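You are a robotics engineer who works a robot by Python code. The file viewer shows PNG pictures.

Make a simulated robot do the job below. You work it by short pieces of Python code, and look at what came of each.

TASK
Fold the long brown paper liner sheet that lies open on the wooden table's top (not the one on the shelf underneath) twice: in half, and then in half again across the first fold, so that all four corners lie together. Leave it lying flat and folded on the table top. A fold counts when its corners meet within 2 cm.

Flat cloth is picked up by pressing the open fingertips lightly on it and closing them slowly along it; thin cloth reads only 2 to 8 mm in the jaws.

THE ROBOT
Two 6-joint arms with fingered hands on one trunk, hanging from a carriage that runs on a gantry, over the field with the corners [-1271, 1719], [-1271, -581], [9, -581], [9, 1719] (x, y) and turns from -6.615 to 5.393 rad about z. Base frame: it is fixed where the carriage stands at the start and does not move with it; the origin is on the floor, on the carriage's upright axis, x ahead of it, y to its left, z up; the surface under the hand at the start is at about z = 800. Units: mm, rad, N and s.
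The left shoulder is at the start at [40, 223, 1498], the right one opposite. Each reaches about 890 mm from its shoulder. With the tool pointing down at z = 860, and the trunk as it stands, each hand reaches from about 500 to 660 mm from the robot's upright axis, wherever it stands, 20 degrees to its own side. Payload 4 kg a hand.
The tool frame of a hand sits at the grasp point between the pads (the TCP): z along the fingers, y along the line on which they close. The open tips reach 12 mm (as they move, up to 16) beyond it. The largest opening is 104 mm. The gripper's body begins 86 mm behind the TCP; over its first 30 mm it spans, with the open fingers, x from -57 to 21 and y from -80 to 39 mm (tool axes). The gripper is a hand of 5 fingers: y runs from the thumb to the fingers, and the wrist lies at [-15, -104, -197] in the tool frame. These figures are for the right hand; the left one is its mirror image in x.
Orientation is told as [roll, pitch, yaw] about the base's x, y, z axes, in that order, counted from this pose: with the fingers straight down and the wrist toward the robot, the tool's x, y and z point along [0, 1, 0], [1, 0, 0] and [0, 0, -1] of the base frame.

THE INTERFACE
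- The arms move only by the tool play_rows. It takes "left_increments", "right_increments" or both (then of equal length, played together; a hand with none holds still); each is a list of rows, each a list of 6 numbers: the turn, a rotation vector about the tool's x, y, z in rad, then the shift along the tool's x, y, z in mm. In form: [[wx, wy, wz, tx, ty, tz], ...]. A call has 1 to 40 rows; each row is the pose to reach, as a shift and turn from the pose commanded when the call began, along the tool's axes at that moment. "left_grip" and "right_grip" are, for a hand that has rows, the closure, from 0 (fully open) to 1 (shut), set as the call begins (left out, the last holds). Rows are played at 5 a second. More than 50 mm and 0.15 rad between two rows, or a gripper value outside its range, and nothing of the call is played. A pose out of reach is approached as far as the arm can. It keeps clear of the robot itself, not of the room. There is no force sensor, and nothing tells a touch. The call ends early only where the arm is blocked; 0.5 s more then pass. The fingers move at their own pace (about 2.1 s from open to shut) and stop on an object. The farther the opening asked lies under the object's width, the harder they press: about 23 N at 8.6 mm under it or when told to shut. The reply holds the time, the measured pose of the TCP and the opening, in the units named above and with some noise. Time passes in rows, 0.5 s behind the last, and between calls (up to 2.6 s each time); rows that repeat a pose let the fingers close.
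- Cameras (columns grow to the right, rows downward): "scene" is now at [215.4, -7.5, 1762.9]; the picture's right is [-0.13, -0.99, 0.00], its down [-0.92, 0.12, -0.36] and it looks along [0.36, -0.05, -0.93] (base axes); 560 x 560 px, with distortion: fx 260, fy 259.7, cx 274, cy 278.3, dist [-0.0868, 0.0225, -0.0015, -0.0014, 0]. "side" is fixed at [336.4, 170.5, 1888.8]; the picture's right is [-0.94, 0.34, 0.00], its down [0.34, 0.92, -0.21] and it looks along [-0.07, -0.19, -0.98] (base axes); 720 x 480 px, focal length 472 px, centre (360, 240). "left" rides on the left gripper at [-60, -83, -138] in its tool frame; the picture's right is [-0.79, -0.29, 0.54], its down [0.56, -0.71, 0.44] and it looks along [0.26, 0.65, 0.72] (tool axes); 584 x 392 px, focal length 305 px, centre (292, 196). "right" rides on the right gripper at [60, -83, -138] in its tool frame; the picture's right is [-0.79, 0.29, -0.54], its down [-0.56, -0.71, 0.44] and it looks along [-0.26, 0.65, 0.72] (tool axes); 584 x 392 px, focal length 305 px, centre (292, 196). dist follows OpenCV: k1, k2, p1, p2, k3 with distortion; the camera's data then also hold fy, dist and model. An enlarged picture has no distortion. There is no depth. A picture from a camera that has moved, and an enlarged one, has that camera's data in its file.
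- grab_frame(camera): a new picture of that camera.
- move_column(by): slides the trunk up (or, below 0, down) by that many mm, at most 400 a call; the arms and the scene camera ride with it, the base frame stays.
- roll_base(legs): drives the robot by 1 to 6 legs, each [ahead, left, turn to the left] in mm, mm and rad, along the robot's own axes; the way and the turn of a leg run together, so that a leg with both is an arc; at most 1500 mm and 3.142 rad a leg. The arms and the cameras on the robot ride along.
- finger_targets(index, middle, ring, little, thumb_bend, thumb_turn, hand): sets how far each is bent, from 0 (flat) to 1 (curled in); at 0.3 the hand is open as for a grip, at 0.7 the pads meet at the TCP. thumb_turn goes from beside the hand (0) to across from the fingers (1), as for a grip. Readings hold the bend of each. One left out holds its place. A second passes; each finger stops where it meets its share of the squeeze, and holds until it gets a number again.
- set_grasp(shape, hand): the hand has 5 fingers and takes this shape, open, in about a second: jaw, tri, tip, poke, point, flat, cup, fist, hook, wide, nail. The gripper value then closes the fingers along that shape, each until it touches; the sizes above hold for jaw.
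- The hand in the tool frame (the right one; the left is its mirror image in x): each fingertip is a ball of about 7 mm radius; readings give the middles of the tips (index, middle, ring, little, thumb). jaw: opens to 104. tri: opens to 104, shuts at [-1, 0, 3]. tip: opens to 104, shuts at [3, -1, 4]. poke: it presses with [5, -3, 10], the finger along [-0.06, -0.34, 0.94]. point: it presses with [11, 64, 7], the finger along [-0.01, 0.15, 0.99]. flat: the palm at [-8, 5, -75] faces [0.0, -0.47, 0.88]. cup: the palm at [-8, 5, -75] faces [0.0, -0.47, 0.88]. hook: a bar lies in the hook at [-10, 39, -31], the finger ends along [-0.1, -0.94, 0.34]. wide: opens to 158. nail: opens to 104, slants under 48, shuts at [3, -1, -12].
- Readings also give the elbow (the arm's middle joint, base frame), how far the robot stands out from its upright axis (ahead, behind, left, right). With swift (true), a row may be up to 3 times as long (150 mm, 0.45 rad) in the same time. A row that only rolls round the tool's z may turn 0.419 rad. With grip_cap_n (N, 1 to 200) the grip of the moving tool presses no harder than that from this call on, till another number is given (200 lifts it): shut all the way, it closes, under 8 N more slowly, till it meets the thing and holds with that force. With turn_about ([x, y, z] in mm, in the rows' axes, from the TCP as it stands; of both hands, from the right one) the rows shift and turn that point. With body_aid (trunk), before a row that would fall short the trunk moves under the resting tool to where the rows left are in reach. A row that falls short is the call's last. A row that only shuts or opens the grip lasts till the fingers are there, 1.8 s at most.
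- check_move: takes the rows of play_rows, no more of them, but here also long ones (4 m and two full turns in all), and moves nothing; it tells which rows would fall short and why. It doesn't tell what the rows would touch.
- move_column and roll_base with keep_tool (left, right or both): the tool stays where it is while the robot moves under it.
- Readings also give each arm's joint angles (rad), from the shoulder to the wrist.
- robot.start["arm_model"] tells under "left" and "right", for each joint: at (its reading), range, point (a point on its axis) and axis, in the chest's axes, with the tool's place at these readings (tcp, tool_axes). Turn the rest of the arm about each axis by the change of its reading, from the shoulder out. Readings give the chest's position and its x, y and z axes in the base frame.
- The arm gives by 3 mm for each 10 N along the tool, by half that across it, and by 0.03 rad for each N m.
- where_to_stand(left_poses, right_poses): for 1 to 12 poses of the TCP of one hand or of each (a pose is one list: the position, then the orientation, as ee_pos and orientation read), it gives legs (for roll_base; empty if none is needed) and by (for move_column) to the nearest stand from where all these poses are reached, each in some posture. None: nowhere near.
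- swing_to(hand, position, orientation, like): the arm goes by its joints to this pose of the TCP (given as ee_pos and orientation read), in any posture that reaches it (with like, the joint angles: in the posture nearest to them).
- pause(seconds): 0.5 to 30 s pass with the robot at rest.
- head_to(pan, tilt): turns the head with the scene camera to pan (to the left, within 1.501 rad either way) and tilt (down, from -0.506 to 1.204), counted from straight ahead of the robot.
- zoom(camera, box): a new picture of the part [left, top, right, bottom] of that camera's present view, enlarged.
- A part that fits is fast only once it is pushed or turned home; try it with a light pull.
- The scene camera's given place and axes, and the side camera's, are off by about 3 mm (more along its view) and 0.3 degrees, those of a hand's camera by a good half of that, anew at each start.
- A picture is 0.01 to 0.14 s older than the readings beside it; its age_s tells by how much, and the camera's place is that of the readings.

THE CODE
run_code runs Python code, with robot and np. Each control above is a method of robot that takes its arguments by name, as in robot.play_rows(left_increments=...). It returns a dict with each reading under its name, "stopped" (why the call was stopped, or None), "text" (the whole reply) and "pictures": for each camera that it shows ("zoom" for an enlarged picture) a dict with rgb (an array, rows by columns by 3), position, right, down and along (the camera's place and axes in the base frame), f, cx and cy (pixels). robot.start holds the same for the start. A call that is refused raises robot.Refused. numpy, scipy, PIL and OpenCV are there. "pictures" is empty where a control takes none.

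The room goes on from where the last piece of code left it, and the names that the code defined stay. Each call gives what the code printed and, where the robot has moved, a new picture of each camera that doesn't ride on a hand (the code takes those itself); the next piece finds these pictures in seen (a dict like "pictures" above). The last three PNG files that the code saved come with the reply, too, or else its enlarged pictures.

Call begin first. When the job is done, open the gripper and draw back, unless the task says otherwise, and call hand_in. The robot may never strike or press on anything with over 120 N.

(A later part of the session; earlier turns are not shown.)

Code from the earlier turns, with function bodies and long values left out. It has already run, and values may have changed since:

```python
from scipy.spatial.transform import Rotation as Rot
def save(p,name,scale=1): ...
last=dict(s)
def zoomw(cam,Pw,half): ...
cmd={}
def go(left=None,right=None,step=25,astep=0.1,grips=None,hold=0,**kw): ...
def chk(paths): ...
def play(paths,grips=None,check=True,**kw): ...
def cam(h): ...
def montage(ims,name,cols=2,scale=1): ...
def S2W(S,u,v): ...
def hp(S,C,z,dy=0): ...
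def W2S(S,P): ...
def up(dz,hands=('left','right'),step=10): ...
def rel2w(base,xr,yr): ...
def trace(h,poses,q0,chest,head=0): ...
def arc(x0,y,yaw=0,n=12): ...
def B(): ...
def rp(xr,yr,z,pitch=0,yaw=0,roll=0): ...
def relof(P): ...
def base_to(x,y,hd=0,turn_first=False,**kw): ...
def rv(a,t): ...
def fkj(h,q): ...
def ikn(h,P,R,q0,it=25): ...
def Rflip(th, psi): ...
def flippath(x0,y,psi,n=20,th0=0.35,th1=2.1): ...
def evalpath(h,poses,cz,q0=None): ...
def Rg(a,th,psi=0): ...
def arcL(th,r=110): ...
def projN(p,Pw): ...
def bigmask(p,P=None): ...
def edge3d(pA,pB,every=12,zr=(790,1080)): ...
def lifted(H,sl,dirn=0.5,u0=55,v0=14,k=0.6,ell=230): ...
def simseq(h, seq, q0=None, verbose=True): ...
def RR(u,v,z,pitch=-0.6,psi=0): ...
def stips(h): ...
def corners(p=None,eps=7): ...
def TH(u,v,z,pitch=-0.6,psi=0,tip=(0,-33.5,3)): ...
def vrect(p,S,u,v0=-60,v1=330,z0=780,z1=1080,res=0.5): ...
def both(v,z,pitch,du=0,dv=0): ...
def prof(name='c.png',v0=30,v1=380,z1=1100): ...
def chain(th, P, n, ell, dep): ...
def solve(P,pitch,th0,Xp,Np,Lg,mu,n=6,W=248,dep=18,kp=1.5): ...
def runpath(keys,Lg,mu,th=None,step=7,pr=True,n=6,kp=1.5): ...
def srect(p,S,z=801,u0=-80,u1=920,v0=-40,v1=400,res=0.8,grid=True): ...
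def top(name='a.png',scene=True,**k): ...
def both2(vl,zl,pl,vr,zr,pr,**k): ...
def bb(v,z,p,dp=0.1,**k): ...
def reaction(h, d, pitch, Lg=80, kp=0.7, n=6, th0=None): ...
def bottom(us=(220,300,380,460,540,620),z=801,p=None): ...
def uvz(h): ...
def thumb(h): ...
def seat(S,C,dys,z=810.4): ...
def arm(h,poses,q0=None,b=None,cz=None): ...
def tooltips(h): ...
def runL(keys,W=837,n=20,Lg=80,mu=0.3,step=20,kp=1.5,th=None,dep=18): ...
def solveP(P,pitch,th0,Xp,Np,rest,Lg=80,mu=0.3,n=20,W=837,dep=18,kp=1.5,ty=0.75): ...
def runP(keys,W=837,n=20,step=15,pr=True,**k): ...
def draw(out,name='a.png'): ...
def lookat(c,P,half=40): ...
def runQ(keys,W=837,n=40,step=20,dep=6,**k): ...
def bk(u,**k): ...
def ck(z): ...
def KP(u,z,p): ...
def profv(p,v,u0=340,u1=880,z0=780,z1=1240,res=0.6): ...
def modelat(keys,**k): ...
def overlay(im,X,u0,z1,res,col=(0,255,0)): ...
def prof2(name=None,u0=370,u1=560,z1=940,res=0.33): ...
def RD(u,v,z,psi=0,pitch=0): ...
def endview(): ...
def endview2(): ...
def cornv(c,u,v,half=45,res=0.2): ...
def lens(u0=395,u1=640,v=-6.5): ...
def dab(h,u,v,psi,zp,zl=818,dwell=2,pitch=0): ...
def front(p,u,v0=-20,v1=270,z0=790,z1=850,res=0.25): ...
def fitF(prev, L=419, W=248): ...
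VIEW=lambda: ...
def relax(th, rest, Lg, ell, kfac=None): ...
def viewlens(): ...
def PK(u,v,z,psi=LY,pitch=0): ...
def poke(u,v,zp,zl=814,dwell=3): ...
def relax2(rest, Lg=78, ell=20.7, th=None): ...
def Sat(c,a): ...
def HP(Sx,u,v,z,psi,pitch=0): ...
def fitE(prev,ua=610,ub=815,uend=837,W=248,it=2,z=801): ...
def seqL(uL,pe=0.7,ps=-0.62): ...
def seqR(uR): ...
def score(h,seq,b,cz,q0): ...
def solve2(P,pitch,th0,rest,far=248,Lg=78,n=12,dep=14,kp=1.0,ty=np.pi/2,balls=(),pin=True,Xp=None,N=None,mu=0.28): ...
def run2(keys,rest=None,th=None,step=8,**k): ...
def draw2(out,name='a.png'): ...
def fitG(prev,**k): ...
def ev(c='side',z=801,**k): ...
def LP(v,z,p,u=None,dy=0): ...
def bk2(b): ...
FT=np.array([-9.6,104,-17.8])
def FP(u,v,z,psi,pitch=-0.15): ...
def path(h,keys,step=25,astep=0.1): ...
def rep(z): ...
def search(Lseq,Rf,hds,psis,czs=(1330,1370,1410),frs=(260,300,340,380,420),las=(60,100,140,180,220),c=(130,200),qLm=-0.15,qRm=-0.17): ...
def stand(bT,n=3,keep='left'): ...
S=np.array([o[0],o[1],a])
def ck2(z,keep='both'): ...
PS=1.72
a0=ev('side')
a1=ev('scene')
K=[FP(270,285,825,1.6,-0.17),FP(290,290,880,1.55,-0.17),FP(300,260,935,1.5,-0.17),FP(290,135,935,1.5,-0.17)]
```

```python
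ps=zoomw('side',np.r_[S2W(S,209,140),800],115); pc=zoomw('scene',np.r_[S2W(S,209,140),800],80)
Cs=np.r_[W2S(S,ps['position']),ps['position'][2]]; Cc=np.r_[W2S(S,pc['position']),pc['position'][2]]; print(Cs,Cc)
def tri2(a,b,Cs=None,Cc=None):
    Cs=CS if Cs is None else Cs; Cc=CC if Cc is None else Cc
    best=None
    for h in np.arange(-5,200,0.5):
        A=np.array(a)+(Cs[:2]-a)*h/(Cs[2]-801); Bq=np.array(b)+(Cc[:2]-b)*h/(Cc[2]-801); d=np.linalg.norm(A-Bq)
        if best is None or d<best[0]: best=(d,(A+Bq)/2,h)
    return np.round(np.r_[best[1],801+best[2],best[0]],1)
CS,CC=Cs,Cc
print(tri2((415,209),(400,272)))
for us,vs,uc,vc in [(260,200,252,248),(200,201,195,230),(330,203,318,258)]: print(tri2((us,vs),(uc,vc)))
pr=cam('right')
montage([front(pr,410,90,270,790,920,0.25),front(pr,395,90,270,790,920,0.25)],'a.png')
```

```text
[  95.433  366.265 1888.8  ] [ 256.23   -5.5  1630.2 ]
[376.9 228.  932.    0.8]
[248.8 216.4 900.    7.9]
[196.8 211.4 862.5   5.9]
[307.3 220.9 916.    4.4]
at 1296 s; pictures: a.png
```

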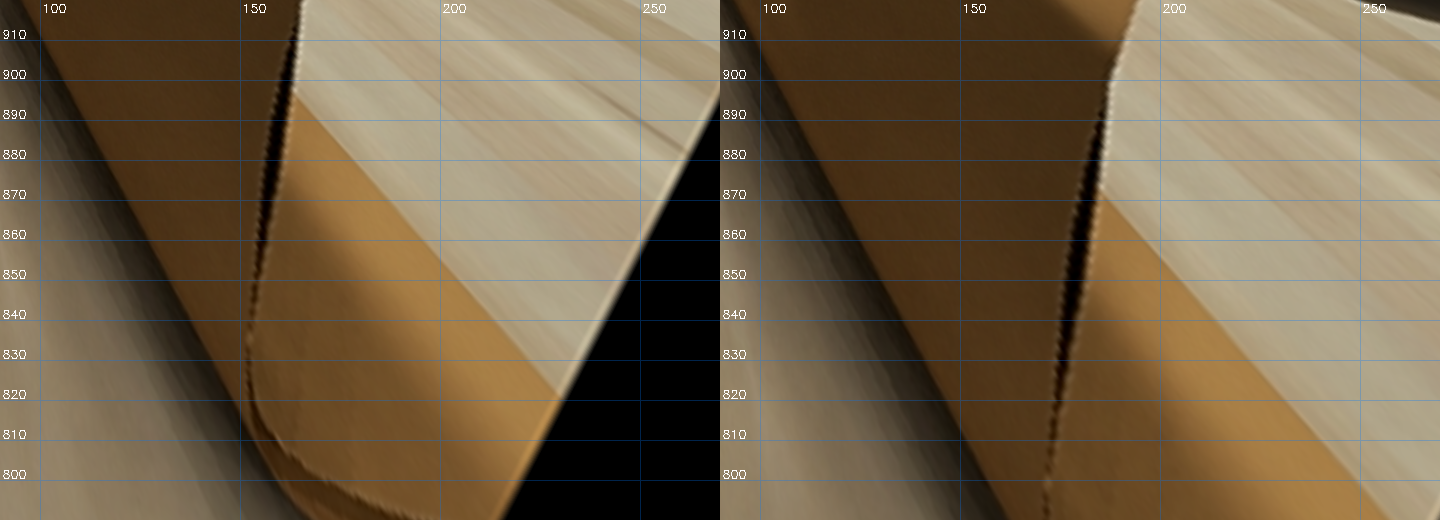

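```python
play({'right':path('right',[FP(272,150,905,1.5,-0.17)],10)})
a0=ev('scene')
play({'right':path('right',[FP(272,148,888,1.5,-0.17),FP(277,140,860,1.5,-0.17)],6)})
a1=ev('scene'); a2=ev('side')
play({'right':path('right',[FP(282,132,838,1.5,-0.17)],5)})
montage([a0,a1,a2,ev('scene'),ev('side'),cam('right')],'a.png',2)
```

```text
at 1300 s; pictures: scene, side, a.png
```

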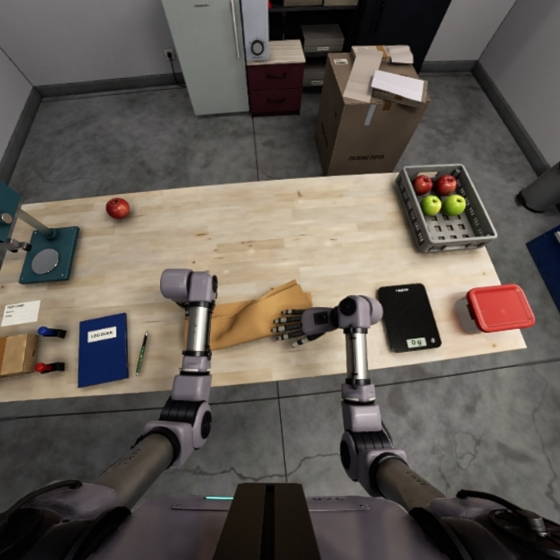

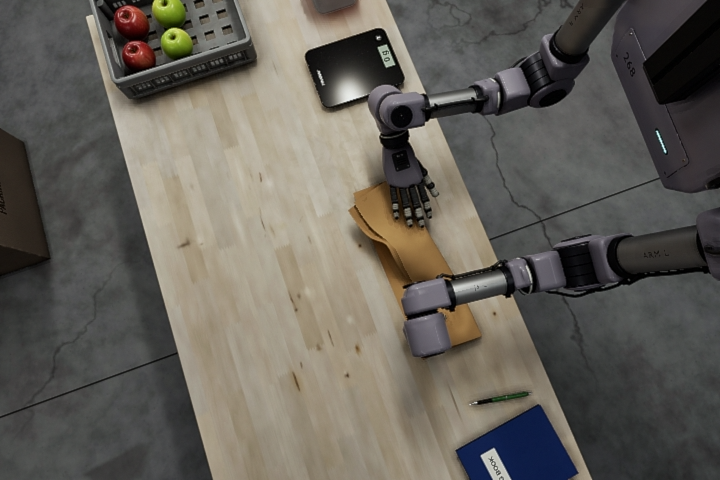

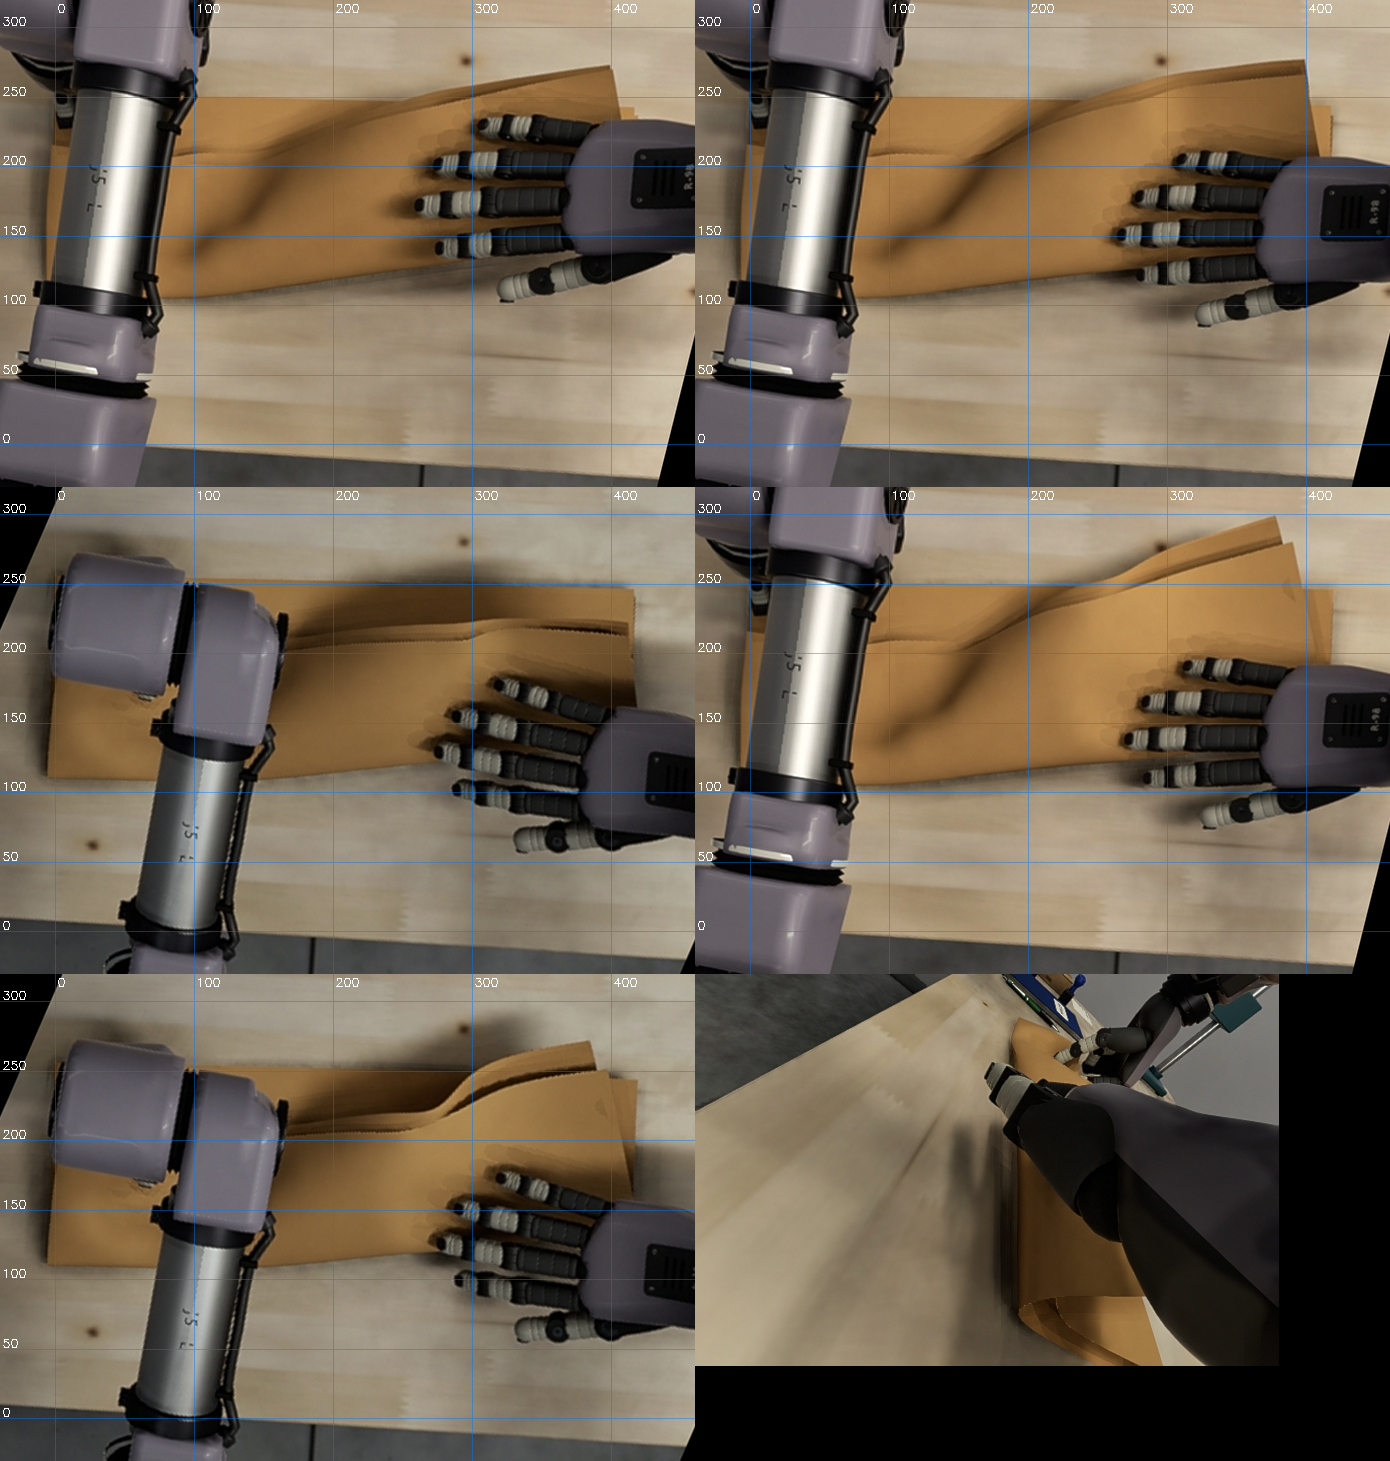

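```python
play({'right':path('right',[FP(280,140,880,1.5,-0.17),FP(280,160,925,1.5,-0.17)],8)})
a0=ev('scene'); a1=ev('side')
for ut in (220,235,250):
  for psi in (1.4,1.57,1.7):
    print(ut,psi,[b[1][:60] for b in chk({'right':path('right',[FP(ut+10,190,905,psi,-0.17),FP(ut,180,860,psi,-0.17),FP(ut,170,812,psi,-0.17)],30)})])
montage([a0,a1],'a.png',2)
```

```text
220 1.4 ["row 2, 3, 4, 5, 6 (row 2: the arm would meet the robot's bod"]
220 1.57 ["row 2, 3, 4, 5, 6, 7 (row 2: the arm would meet the robot's "]
220 1.7 ["row 2, 3, 4, 5, 6, 7 (row 2: the arm would meet the robot's "]
235 1.4 ["row 2, 3, 4, 5, 6 (row 2: the arm would meet the robot's bod"]
235 1.57 ["row 2, 3, 4, 5, 6 (row 2: the arm would meet the robot's bod"]
235 1.7 ["row 3, 4, 5, 6, 7 (row 3: the arm would meet the robot's bod"]
250 1.4 []
250 1.57 []
250 1.7 []
at 1304 s; pictures: scene, side, a.png
```

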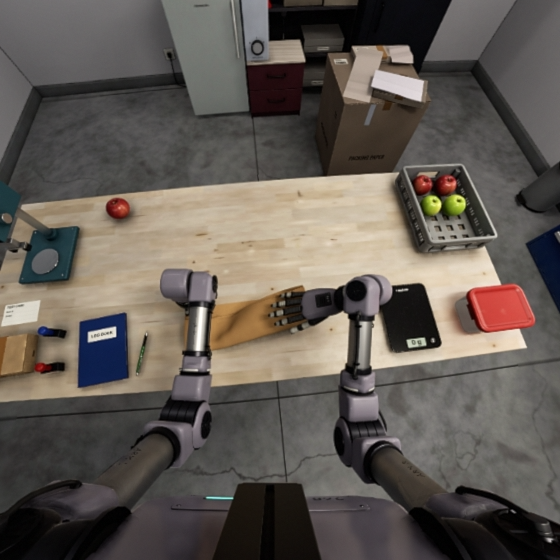

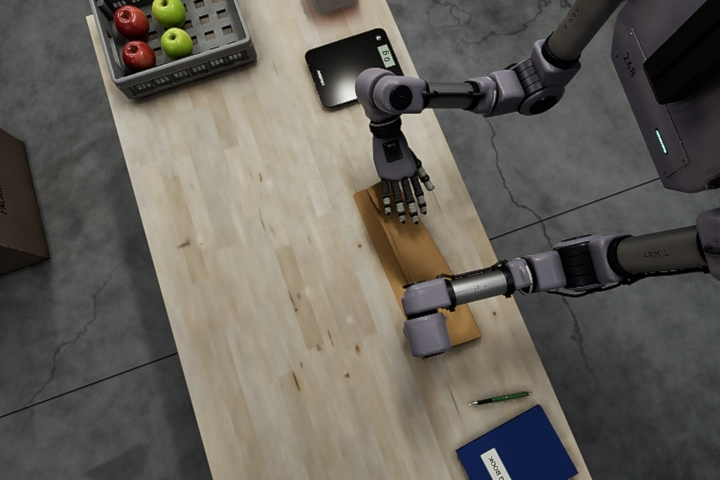

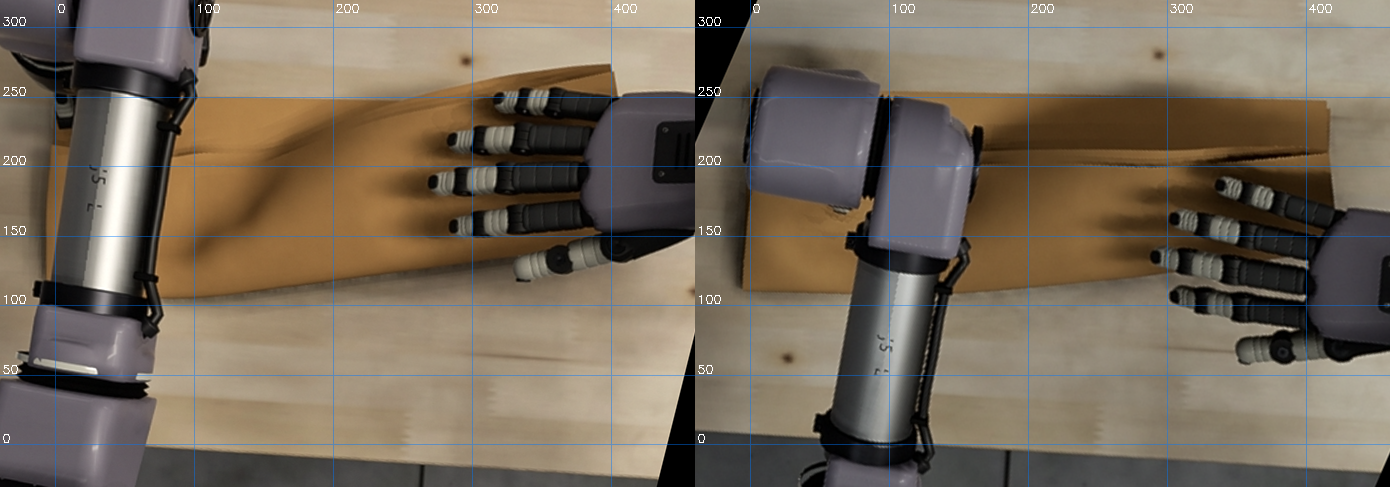

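```python
def FPR(u,v,z,roll,psi=1.5,pitch=-0.17):
    P,R=RR(u,v,z,pitch,psi); ax=np.r_[S2W(S,1,0)-S2W(S,0,0),0]
    R=Rot.from_rotvec(ax*roll).as_matrix()@R
    return (P-R@FT,R)
K=[FPR(258,168,895,0.5),FPR(255,178,868,0.5),FPR(260,168,850,0.3),FPR(266,158,830,0.08)]
P,R=K[0]; print(np.round([np.r_[W2S(S,P+R@t),(P+R@t)[2]] for t in np.array(tooltips('right'))]))
print(np.round(arm('right',K),2)); print(chk({'right':path('right',K,15)}))
```

```text
[[269. 146. 882.]
 [256. 168. 897.]
 [266. 187. 911.]
 [294. 203. 928.]
 [307. 110. 887.]]
[[ 0.    0.39  0.24 -0.12 -0.16  0.    1.91  0.75 -1.49 -1.87]
 [ 0.    0.42  0.25 -0.09 -0.16  0.    1.8   0.76 -1.42 -1.92]
 [ 0.    0.44  0.26 -0.04 -0.14  0.    1.72  0.72 -1.53 -1.78]
 [ 0.    0.45  0.27  0.03 -0.13  0.    1.61  0.7  -1.63 -1.64]]
[]
at 1304 s; pictures: scene, side
```

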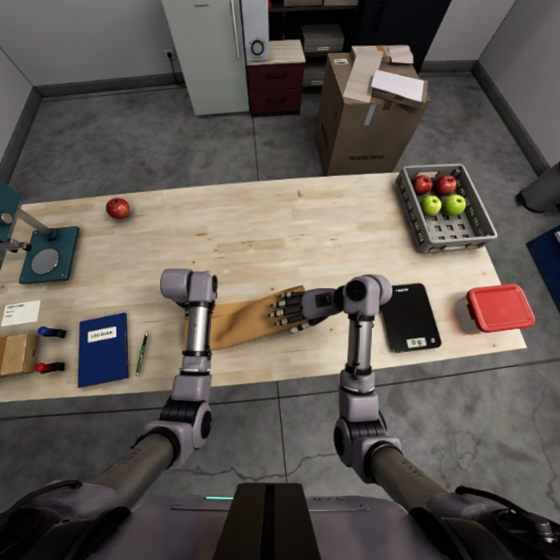

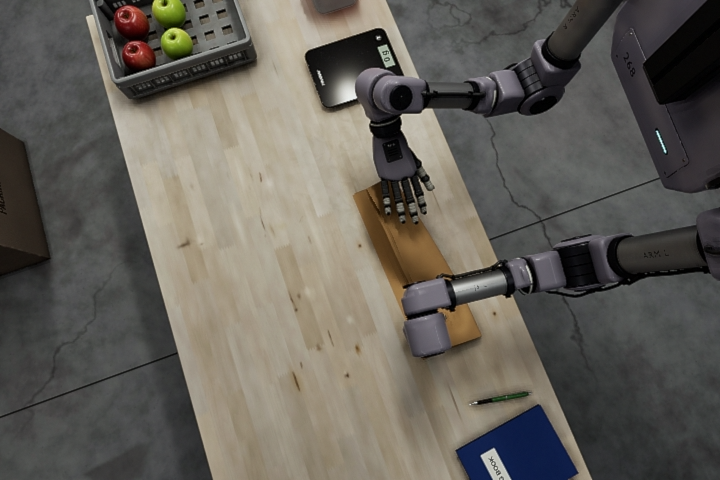

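```python
play({'right':path('right',K[:2],8)})
a0=ev('scene'); a1=ev('side')
play({'right':path('right',K[2:],5,0.05)})
montage([a0,a1,ev('scene'),ev('side'),cam('right'),cam('left')],'a.png',2)
```

```text
at 1309 s; pictures: scene, side, a.png
```

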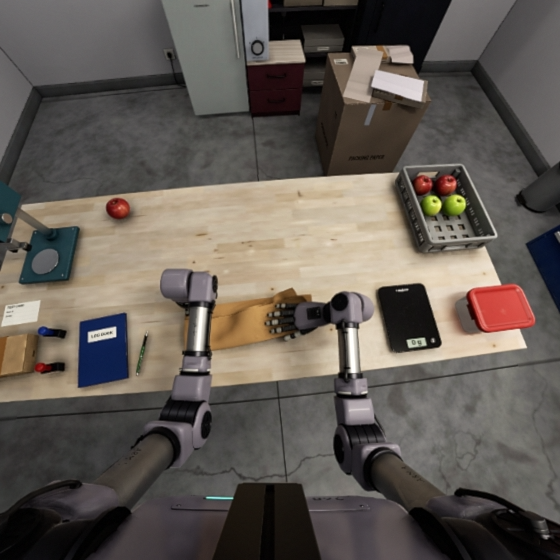

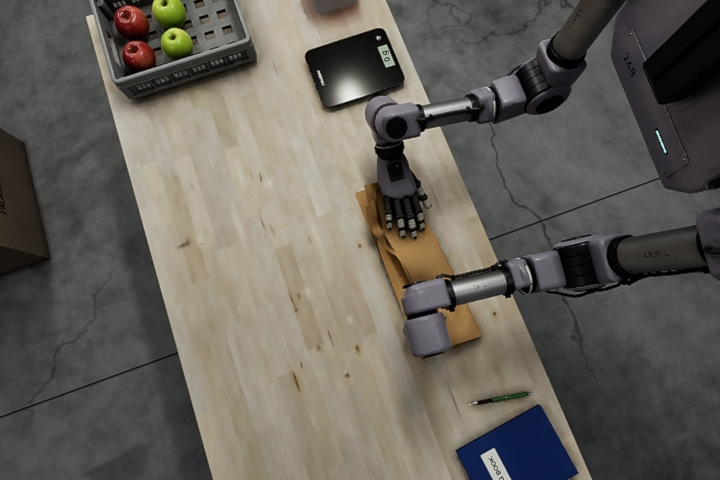

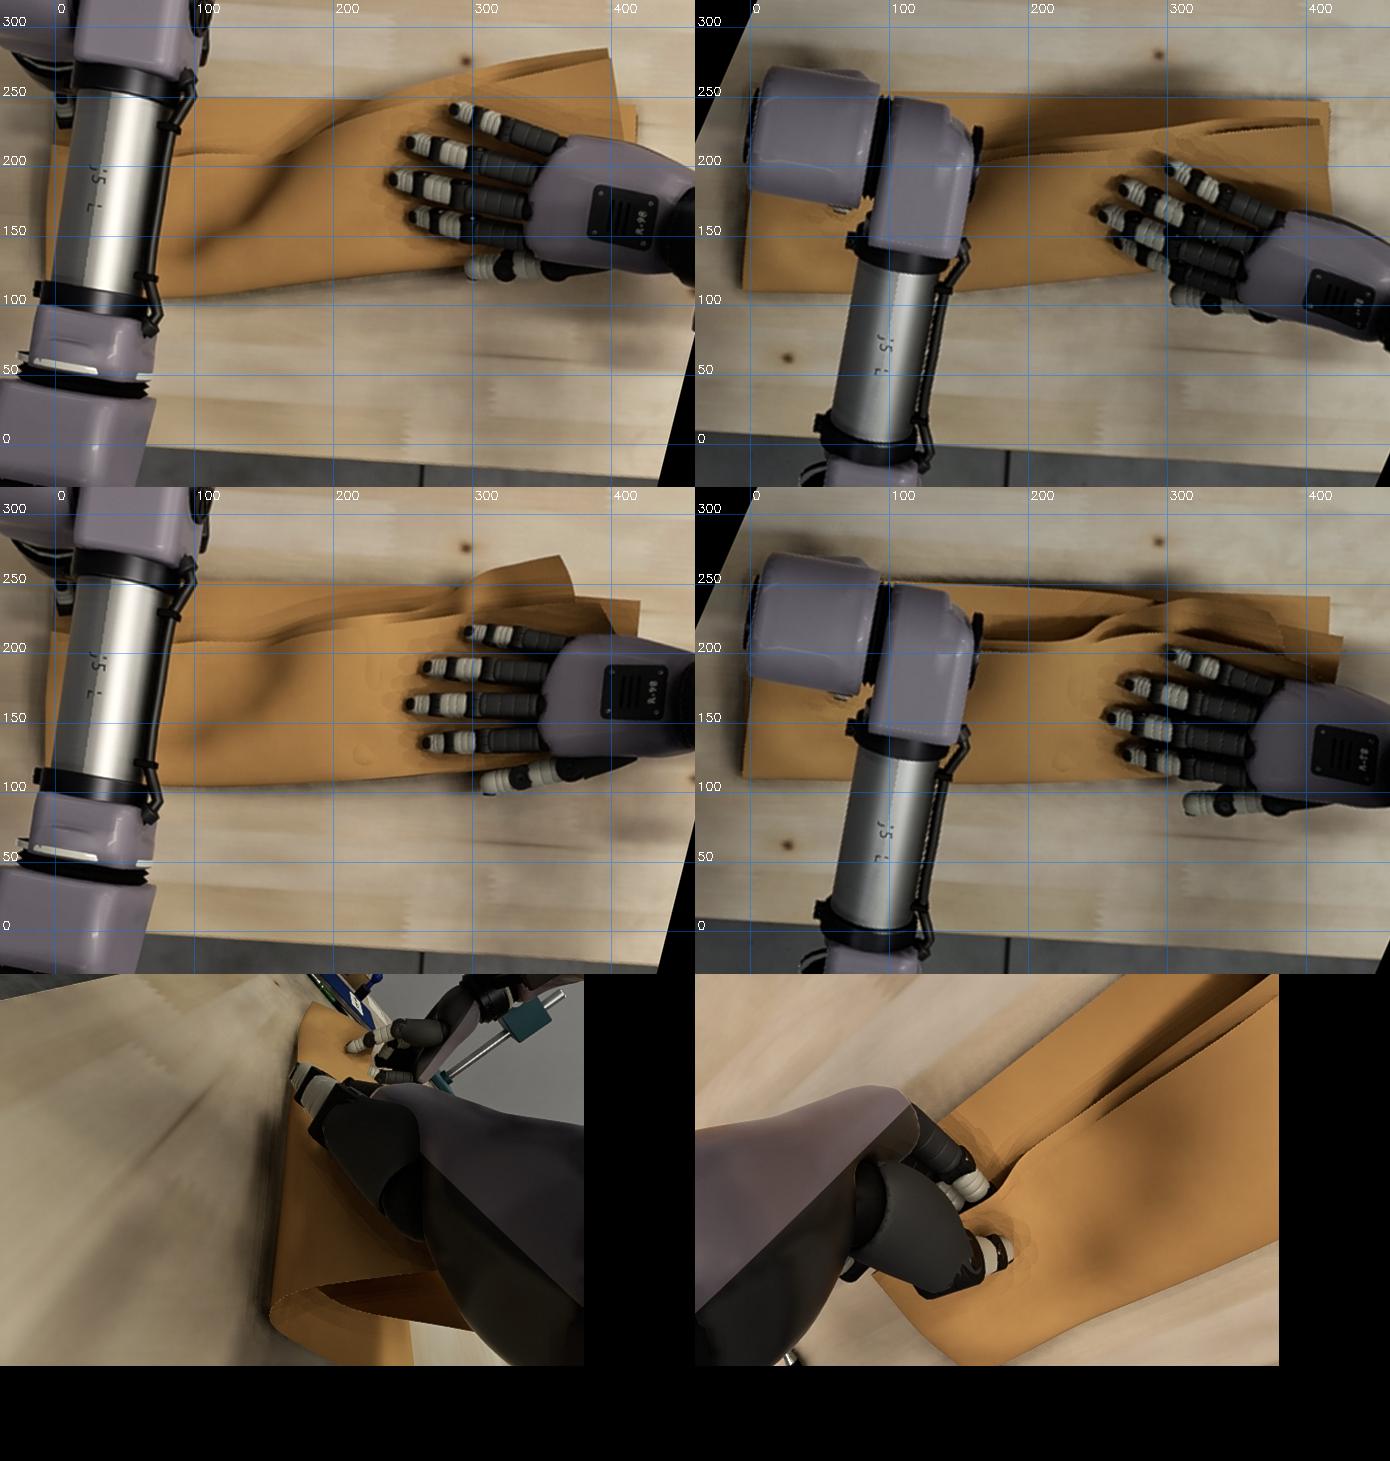

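```python
z1=zoomw('side',np.r_[S2W(S,340,215),830],50); z2=zoomw('scene',np.r_[S2W(S,340,215),830],40)
z3=robot.zoom(camera='right',box=[240,230,490,392])['pictures']['zoom']
z4=robot.zoom(camera='left',box=[384,0,584,134])['pictures']['zoom']
montage([z1,z2,z3,z4],'a.png',2)
```

```text
at 1309 s; pictures: a.png
```

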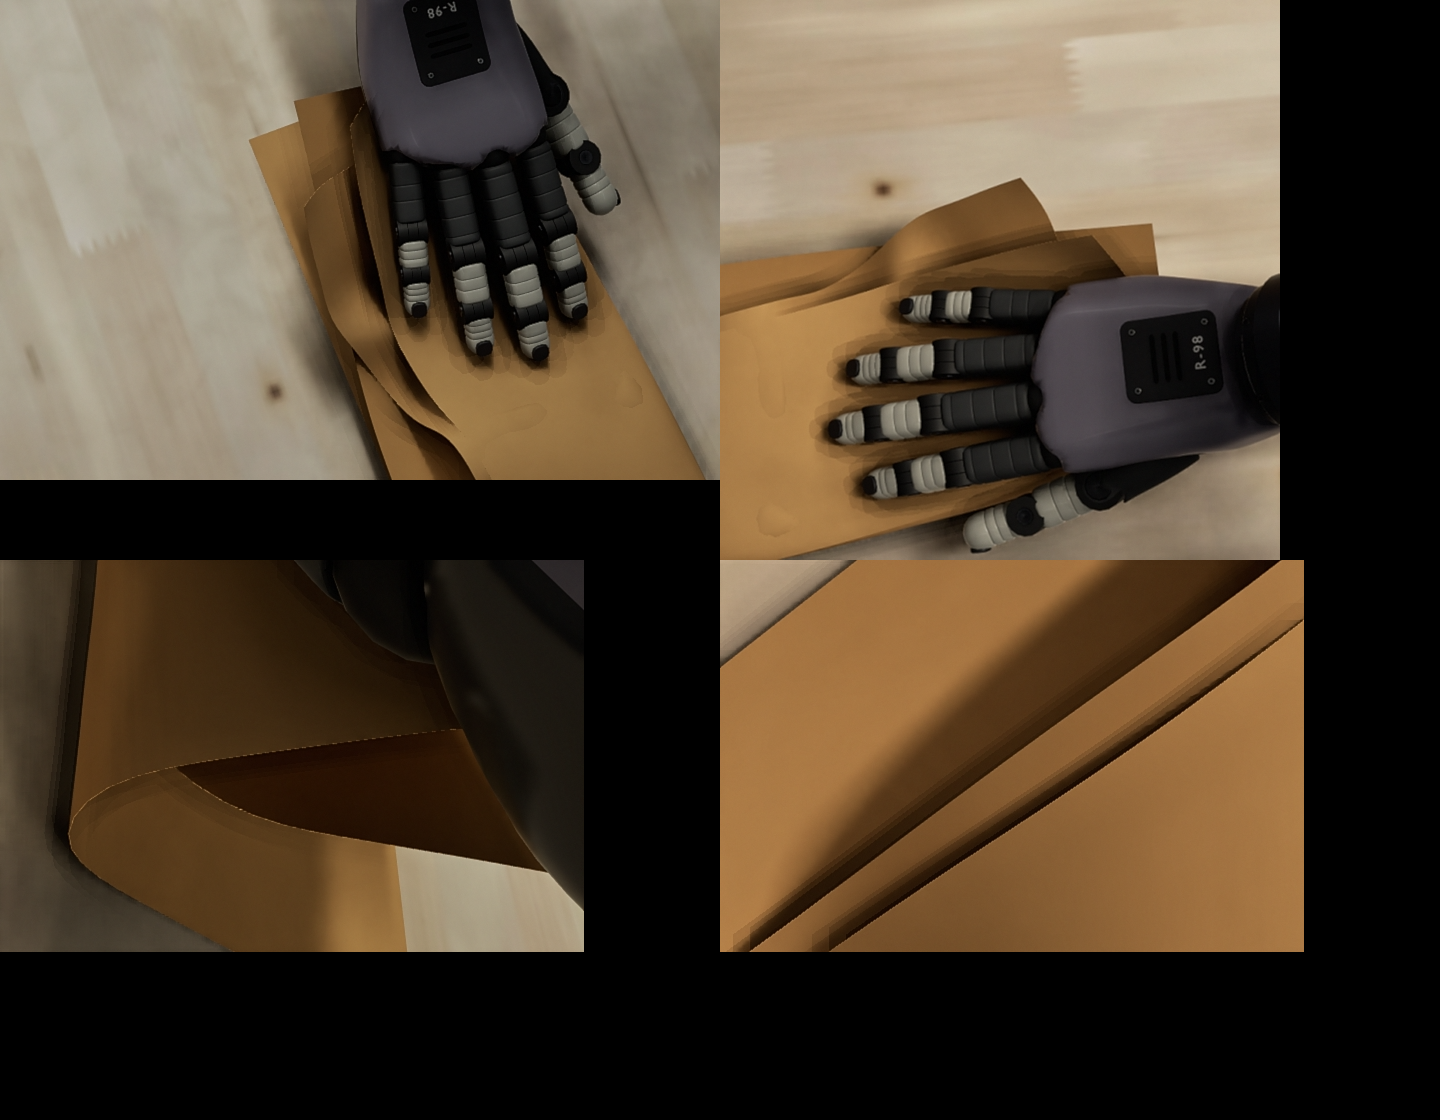

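```python
play({'right':path('right',[FPR(260,168,850,0.3),FPR(255,175,870,0.5),FPR(270,140,900,0.4),FPR(340,110,940,0.1),FP(470,130,960,1.5,-0.17)],10)})
qL=last['left_joint angles']; qR0=np.array(qL)*np.array([1,1,1,1,-1,1,-1])
print(qL, last['right_joint angles'])
for cz in (1370,1410,1440):
  for vb in (-300,-270,-240):
    b=np.r_[S2W(S,236,vb),S[2]]
    sl=score('left',[LP(183,814,0.8)]*2,b,cz,qL); sr=score('right',[RR(385,205,895,0.6),RR(402,160,816,0.8)],b,cz,qR0)
    print(cz,vb,np.round(sl,2),np.round(sr,2))
montage([ev('scene'),ev('side'),cam('right')],'a.png',2)
```

```text
[0.168, -0.119, 0.0, 1.491, -0.093, -1.799, 0.161] [0.063, 0.595, 0.0, 1.841, 1.454, -1.716, -1.316]
1370 -300 [   0.      0.27    0.21   -0.19    0.86 1099.56   -1.59] [   0.      0.33    0.14   -0.27    1.02 1082.26   -1.65]
1370 -270 [   0.      0.34    0.2    -0.2     1.05 1078.37   -1.66] [   0.      0.38    0.11   -0.29    1.18 1066.17   -1.7 ]
1370 -240 [   0.      0.39    0.18   -0.22    1.2  1063.41   -1.7 ] [   0.      0.43    0.08   -0.32    1.31 1054.76   -1.74]
1410 -300 [   0.      0.17    0.23   -0.17    0.62 1152.44   -1.41] [   0.      0.25    0.15   -0.25    0.83 1123.75   -1.5 ]
1410 -270 [   0.      0.27    0.21   -0.19    0.87 1123.45   -1.51] [   0.      0.33    0.13   -0.27    1.02 1107.63   -1.56]
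1410 -240 [   0.      0.34    0.2    -0.2     1.04 1105.35   -1.57] [   0.      0.38    0.11   -0.3     1.16 1095.11   -1.61]
1440 -300 [   0.01    0.      0.1    -0.16    0.14 1214.06   -1.12] [   0.      0.18    0.17   -0.23    0.63 1154.94   -1.35]
1440 -270 [   0.      0.2     0.23   -0.18    0.67 1163.1    -1.37] [   0.      0.27    0.15   -0.26    0.86 1138.81   -1.44]
1440 -240 [   0.      0.28    0.21   -0.19    0.89 1139.64   -1.45] [   0.      0.34    0.12   -0.28    1.03 1126.25   -1.5 ]
at 1317 s; pictures: scene, side, a.png
```

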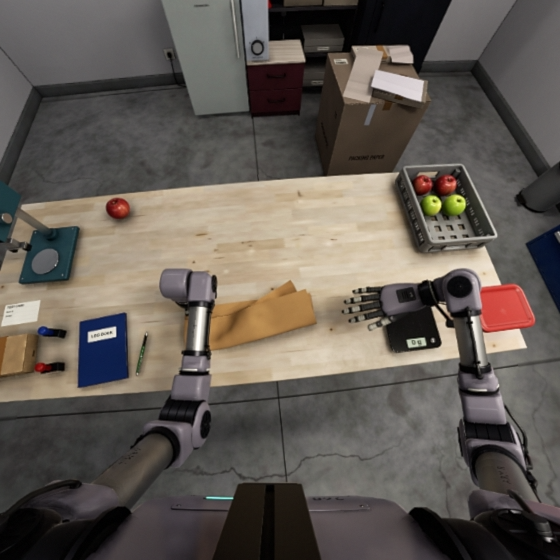

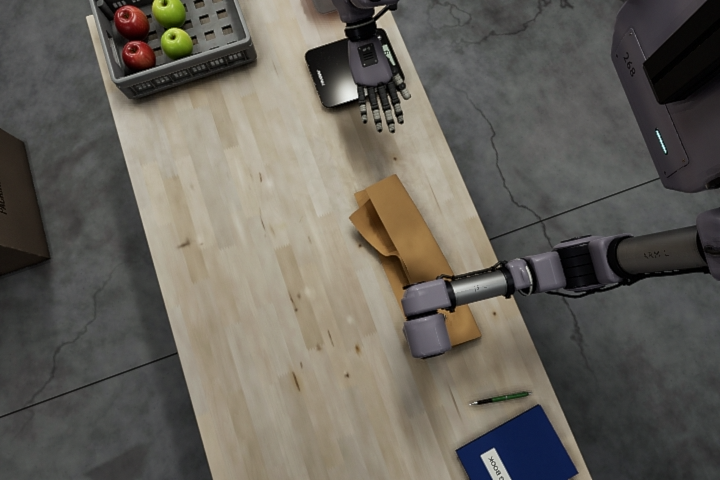

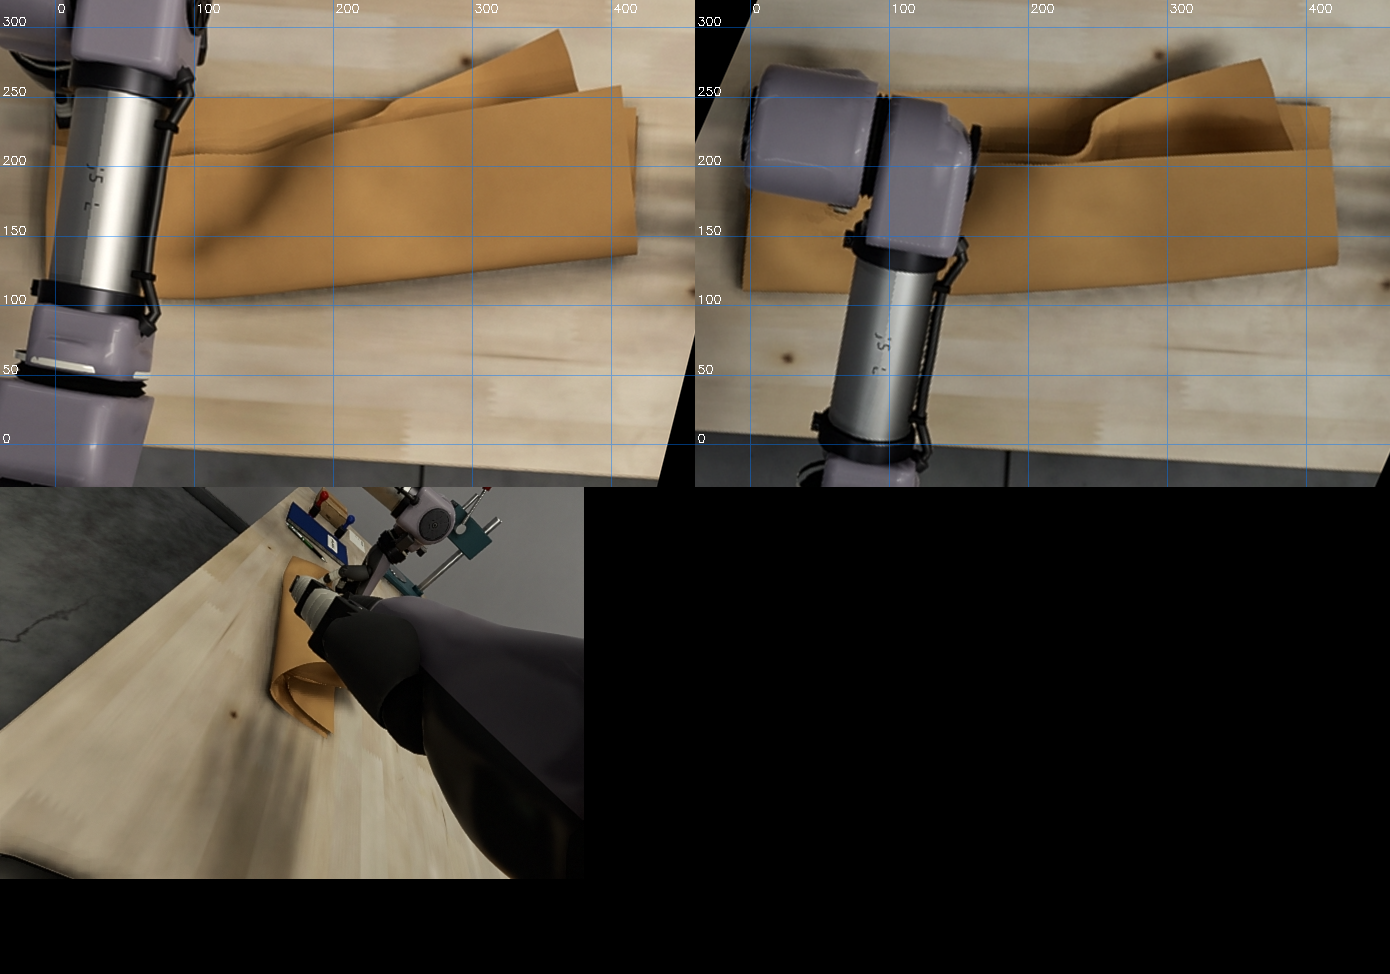

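```python
K=[FP(470,215,880,1.55,-0.17),FP(440,225,825,1.55,-0.17),FP(392,226,818,1.55,-0.17),FP(392,226,800,1.55,-0.17)]
print(np.round(arm('right',K),2)); bad=chk({'right':path('right',K,15)}); print(bad)
P,R=K[1]
for nm,t in (('cam',(60,-83,-138)),('heel',(-15,-52,-110)),('wrist',(-15,-104,-197))):
    w=P+R@np.array(t); print(nm,np.round(w))
Lk=[LP(190,845,0.78),LP(190,875,0.72),LP(185,908,0.6),LP(160,926,0.4),LP(120,935,0.05)]
print(np.round(arm('left',Lk),2)); print(chk({'left':path('left',Lk,15)}))
```

```text
[[ 0.    0.29  0.22  0.41  0.3   0.    1.22  1.09 -1.79 -1.69]
 [ 0.    0.22  0.34  0.47  0.21  0.    0.96  0.97 -1.67 -1.84]
 [ 0.    0.26  0.36  0.42  0.12  0.    1.05  0.91 -1.64 -1.78]
 [ 0.    0.22  0.41  0.45  0.12  0.    0.93  0.9  -1.59 -1.84]]
[]
cam [ 155. -389.  912.]
heel [ 229. -351.  889.]
wrist [ 231. -417.  966.]
[[ 0.    0.48  0.12  0.18 -0.12  0.    1.57 -0.1  -1.88  0.15]
 [ 0.    0.43  0.07  0.16 -0.15  0.    1.7  -0.14 -1.93  0.13]
 [ 0.    0.38  0.07  0.11 -0.19  0.    1.88 -0.21 -1.94  0.08]
 [ 0.    0.32  0.1  -0.06 -0.31  0.    2.12 -0.34 -1.79 -0.03]
 [ 0.    0.27 -0.16 -0.41 -0.56  0.    2.37 -0.38 -1.27 -0.26]]
[('left hand would fall short', "row 9, 10, 11, 12, 13, 14, 15 (row 9: the arm would meet the robot's body; short by 8.0 mm and 0.052 rad; no clear posture reaches the last pose from here; it does with the tool turned by [-0.262, -0.017, 0.017] rad about the base axes; with body_aid the robot looks for a place from which the rows are in reach)")]
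at 1317 s; pictures: scene, side
```

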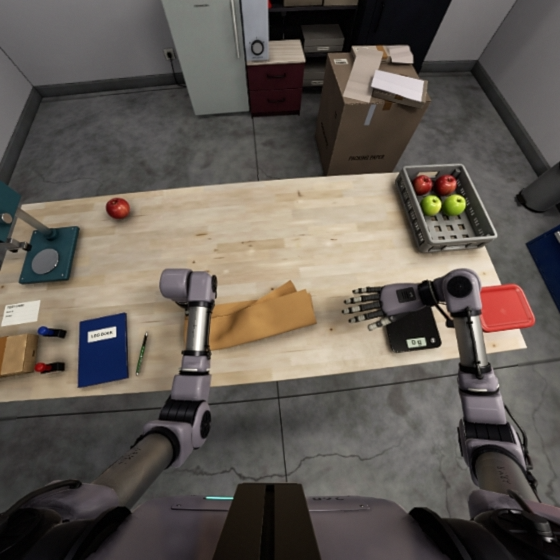

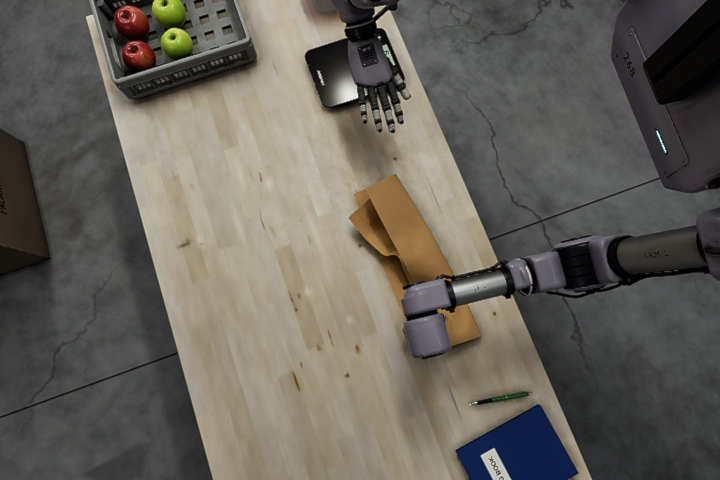

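```python
bT=np.r_[S2W(S,315,-270),0.04]; print(bT)
print(np.round(score('left',[cmd['left']]+Lk+[LP(72,917,-0.3)],bT,1385,last['left_joint angles']),2),np.round(score('right',[cmd['right']]+K,bT,1385,last['right_joint angles']),2))
ck2(1385)
stand(bT,2,'both')
print(chk({'right':path('right',K,15)}),chk({'left':path('left',Lk+[LP(72,917,-0.3)],15)}))
play({'right':path('right',K[:3],12)})
montage([ev('scene'),ev('side'),cam('right')],'a.png',2)
```

```text
[-285.197  -87.685    0.04 ]
[   0.      0.32    0.18   -0.12    1.04 1040.87   -0.71] [   0.      0.19    0.32    0.06    0.82 1069.08   -1.43]
col None 1381.4 [ 70.2 186.5 815.7] [568.9 113.3 926.2]
[-258.5, -41.1, -0.023] [ 72.  186.2 818. ] [570.  113.1 924.8] None
[-283.9, -85.5, 0.042] [ 73.  186.7 818. ] [571.1 112.4 925.3] None
[] []
at 1335 s; pictures: scene, side, a.png
```

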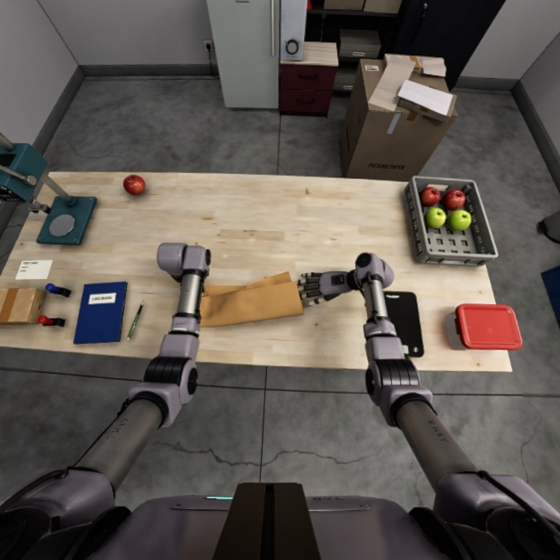

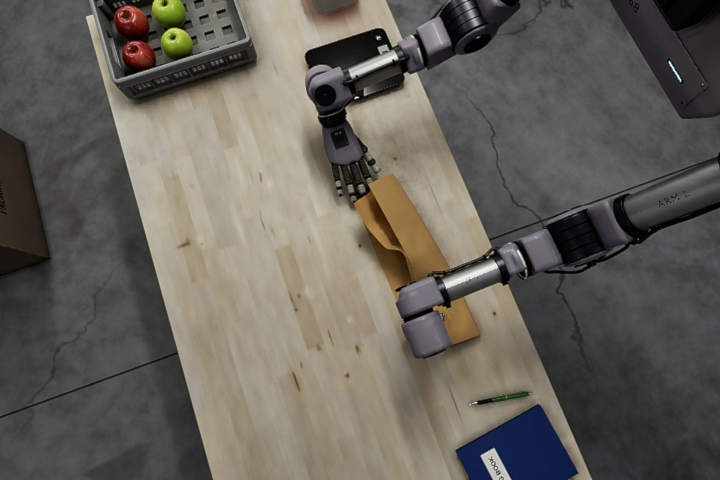

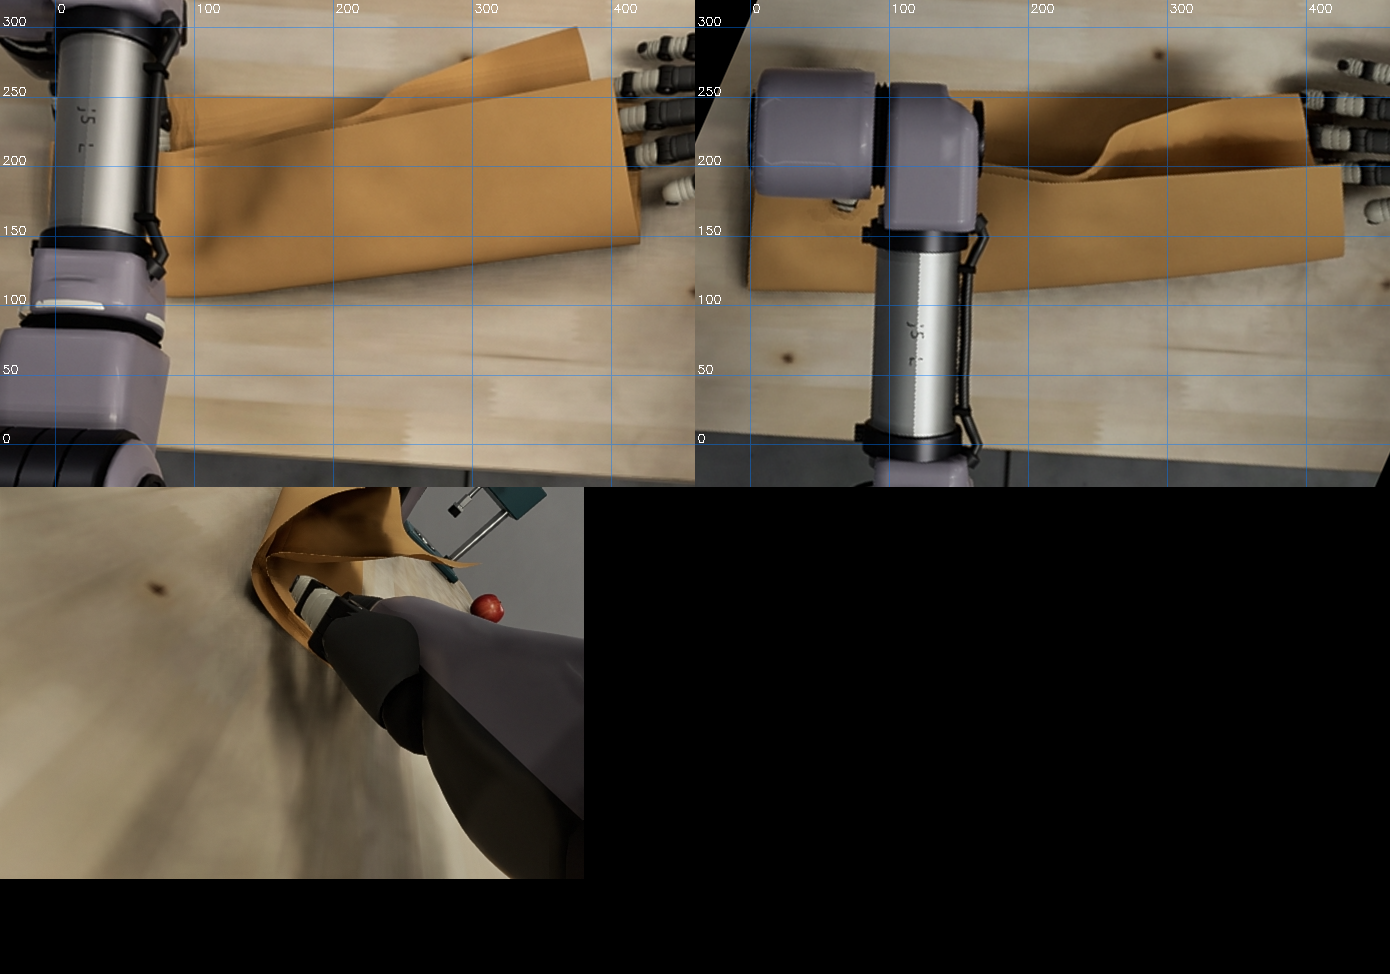

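```python
go(right=FP(392,226,806,1.55,-0.17),step=4); go(right=FP(392,226,800,1.55,-0.17),step=3,hold=1); rep(800)
play({'left':path('left',Lk[:3],8,0.05)})
a0=ev('scene'); r0=cam('right')
play({'left':path('left',Lk[3:],8,0.05)})
print(last['left_gripper_width'])
montage([a0,r0,ev('scene'),ev('side'),cam('right'),cam('left')],'a.png',2)
```

```text
800 4.0 [807. 808. 810. 818. 825.] [0.02, 0.0, 0.0, 0.01, 0.7, 0.01] [-0.005, -0.186, 1.614]
3.2
at 1345 s; pictures: scene, side, a.png
```

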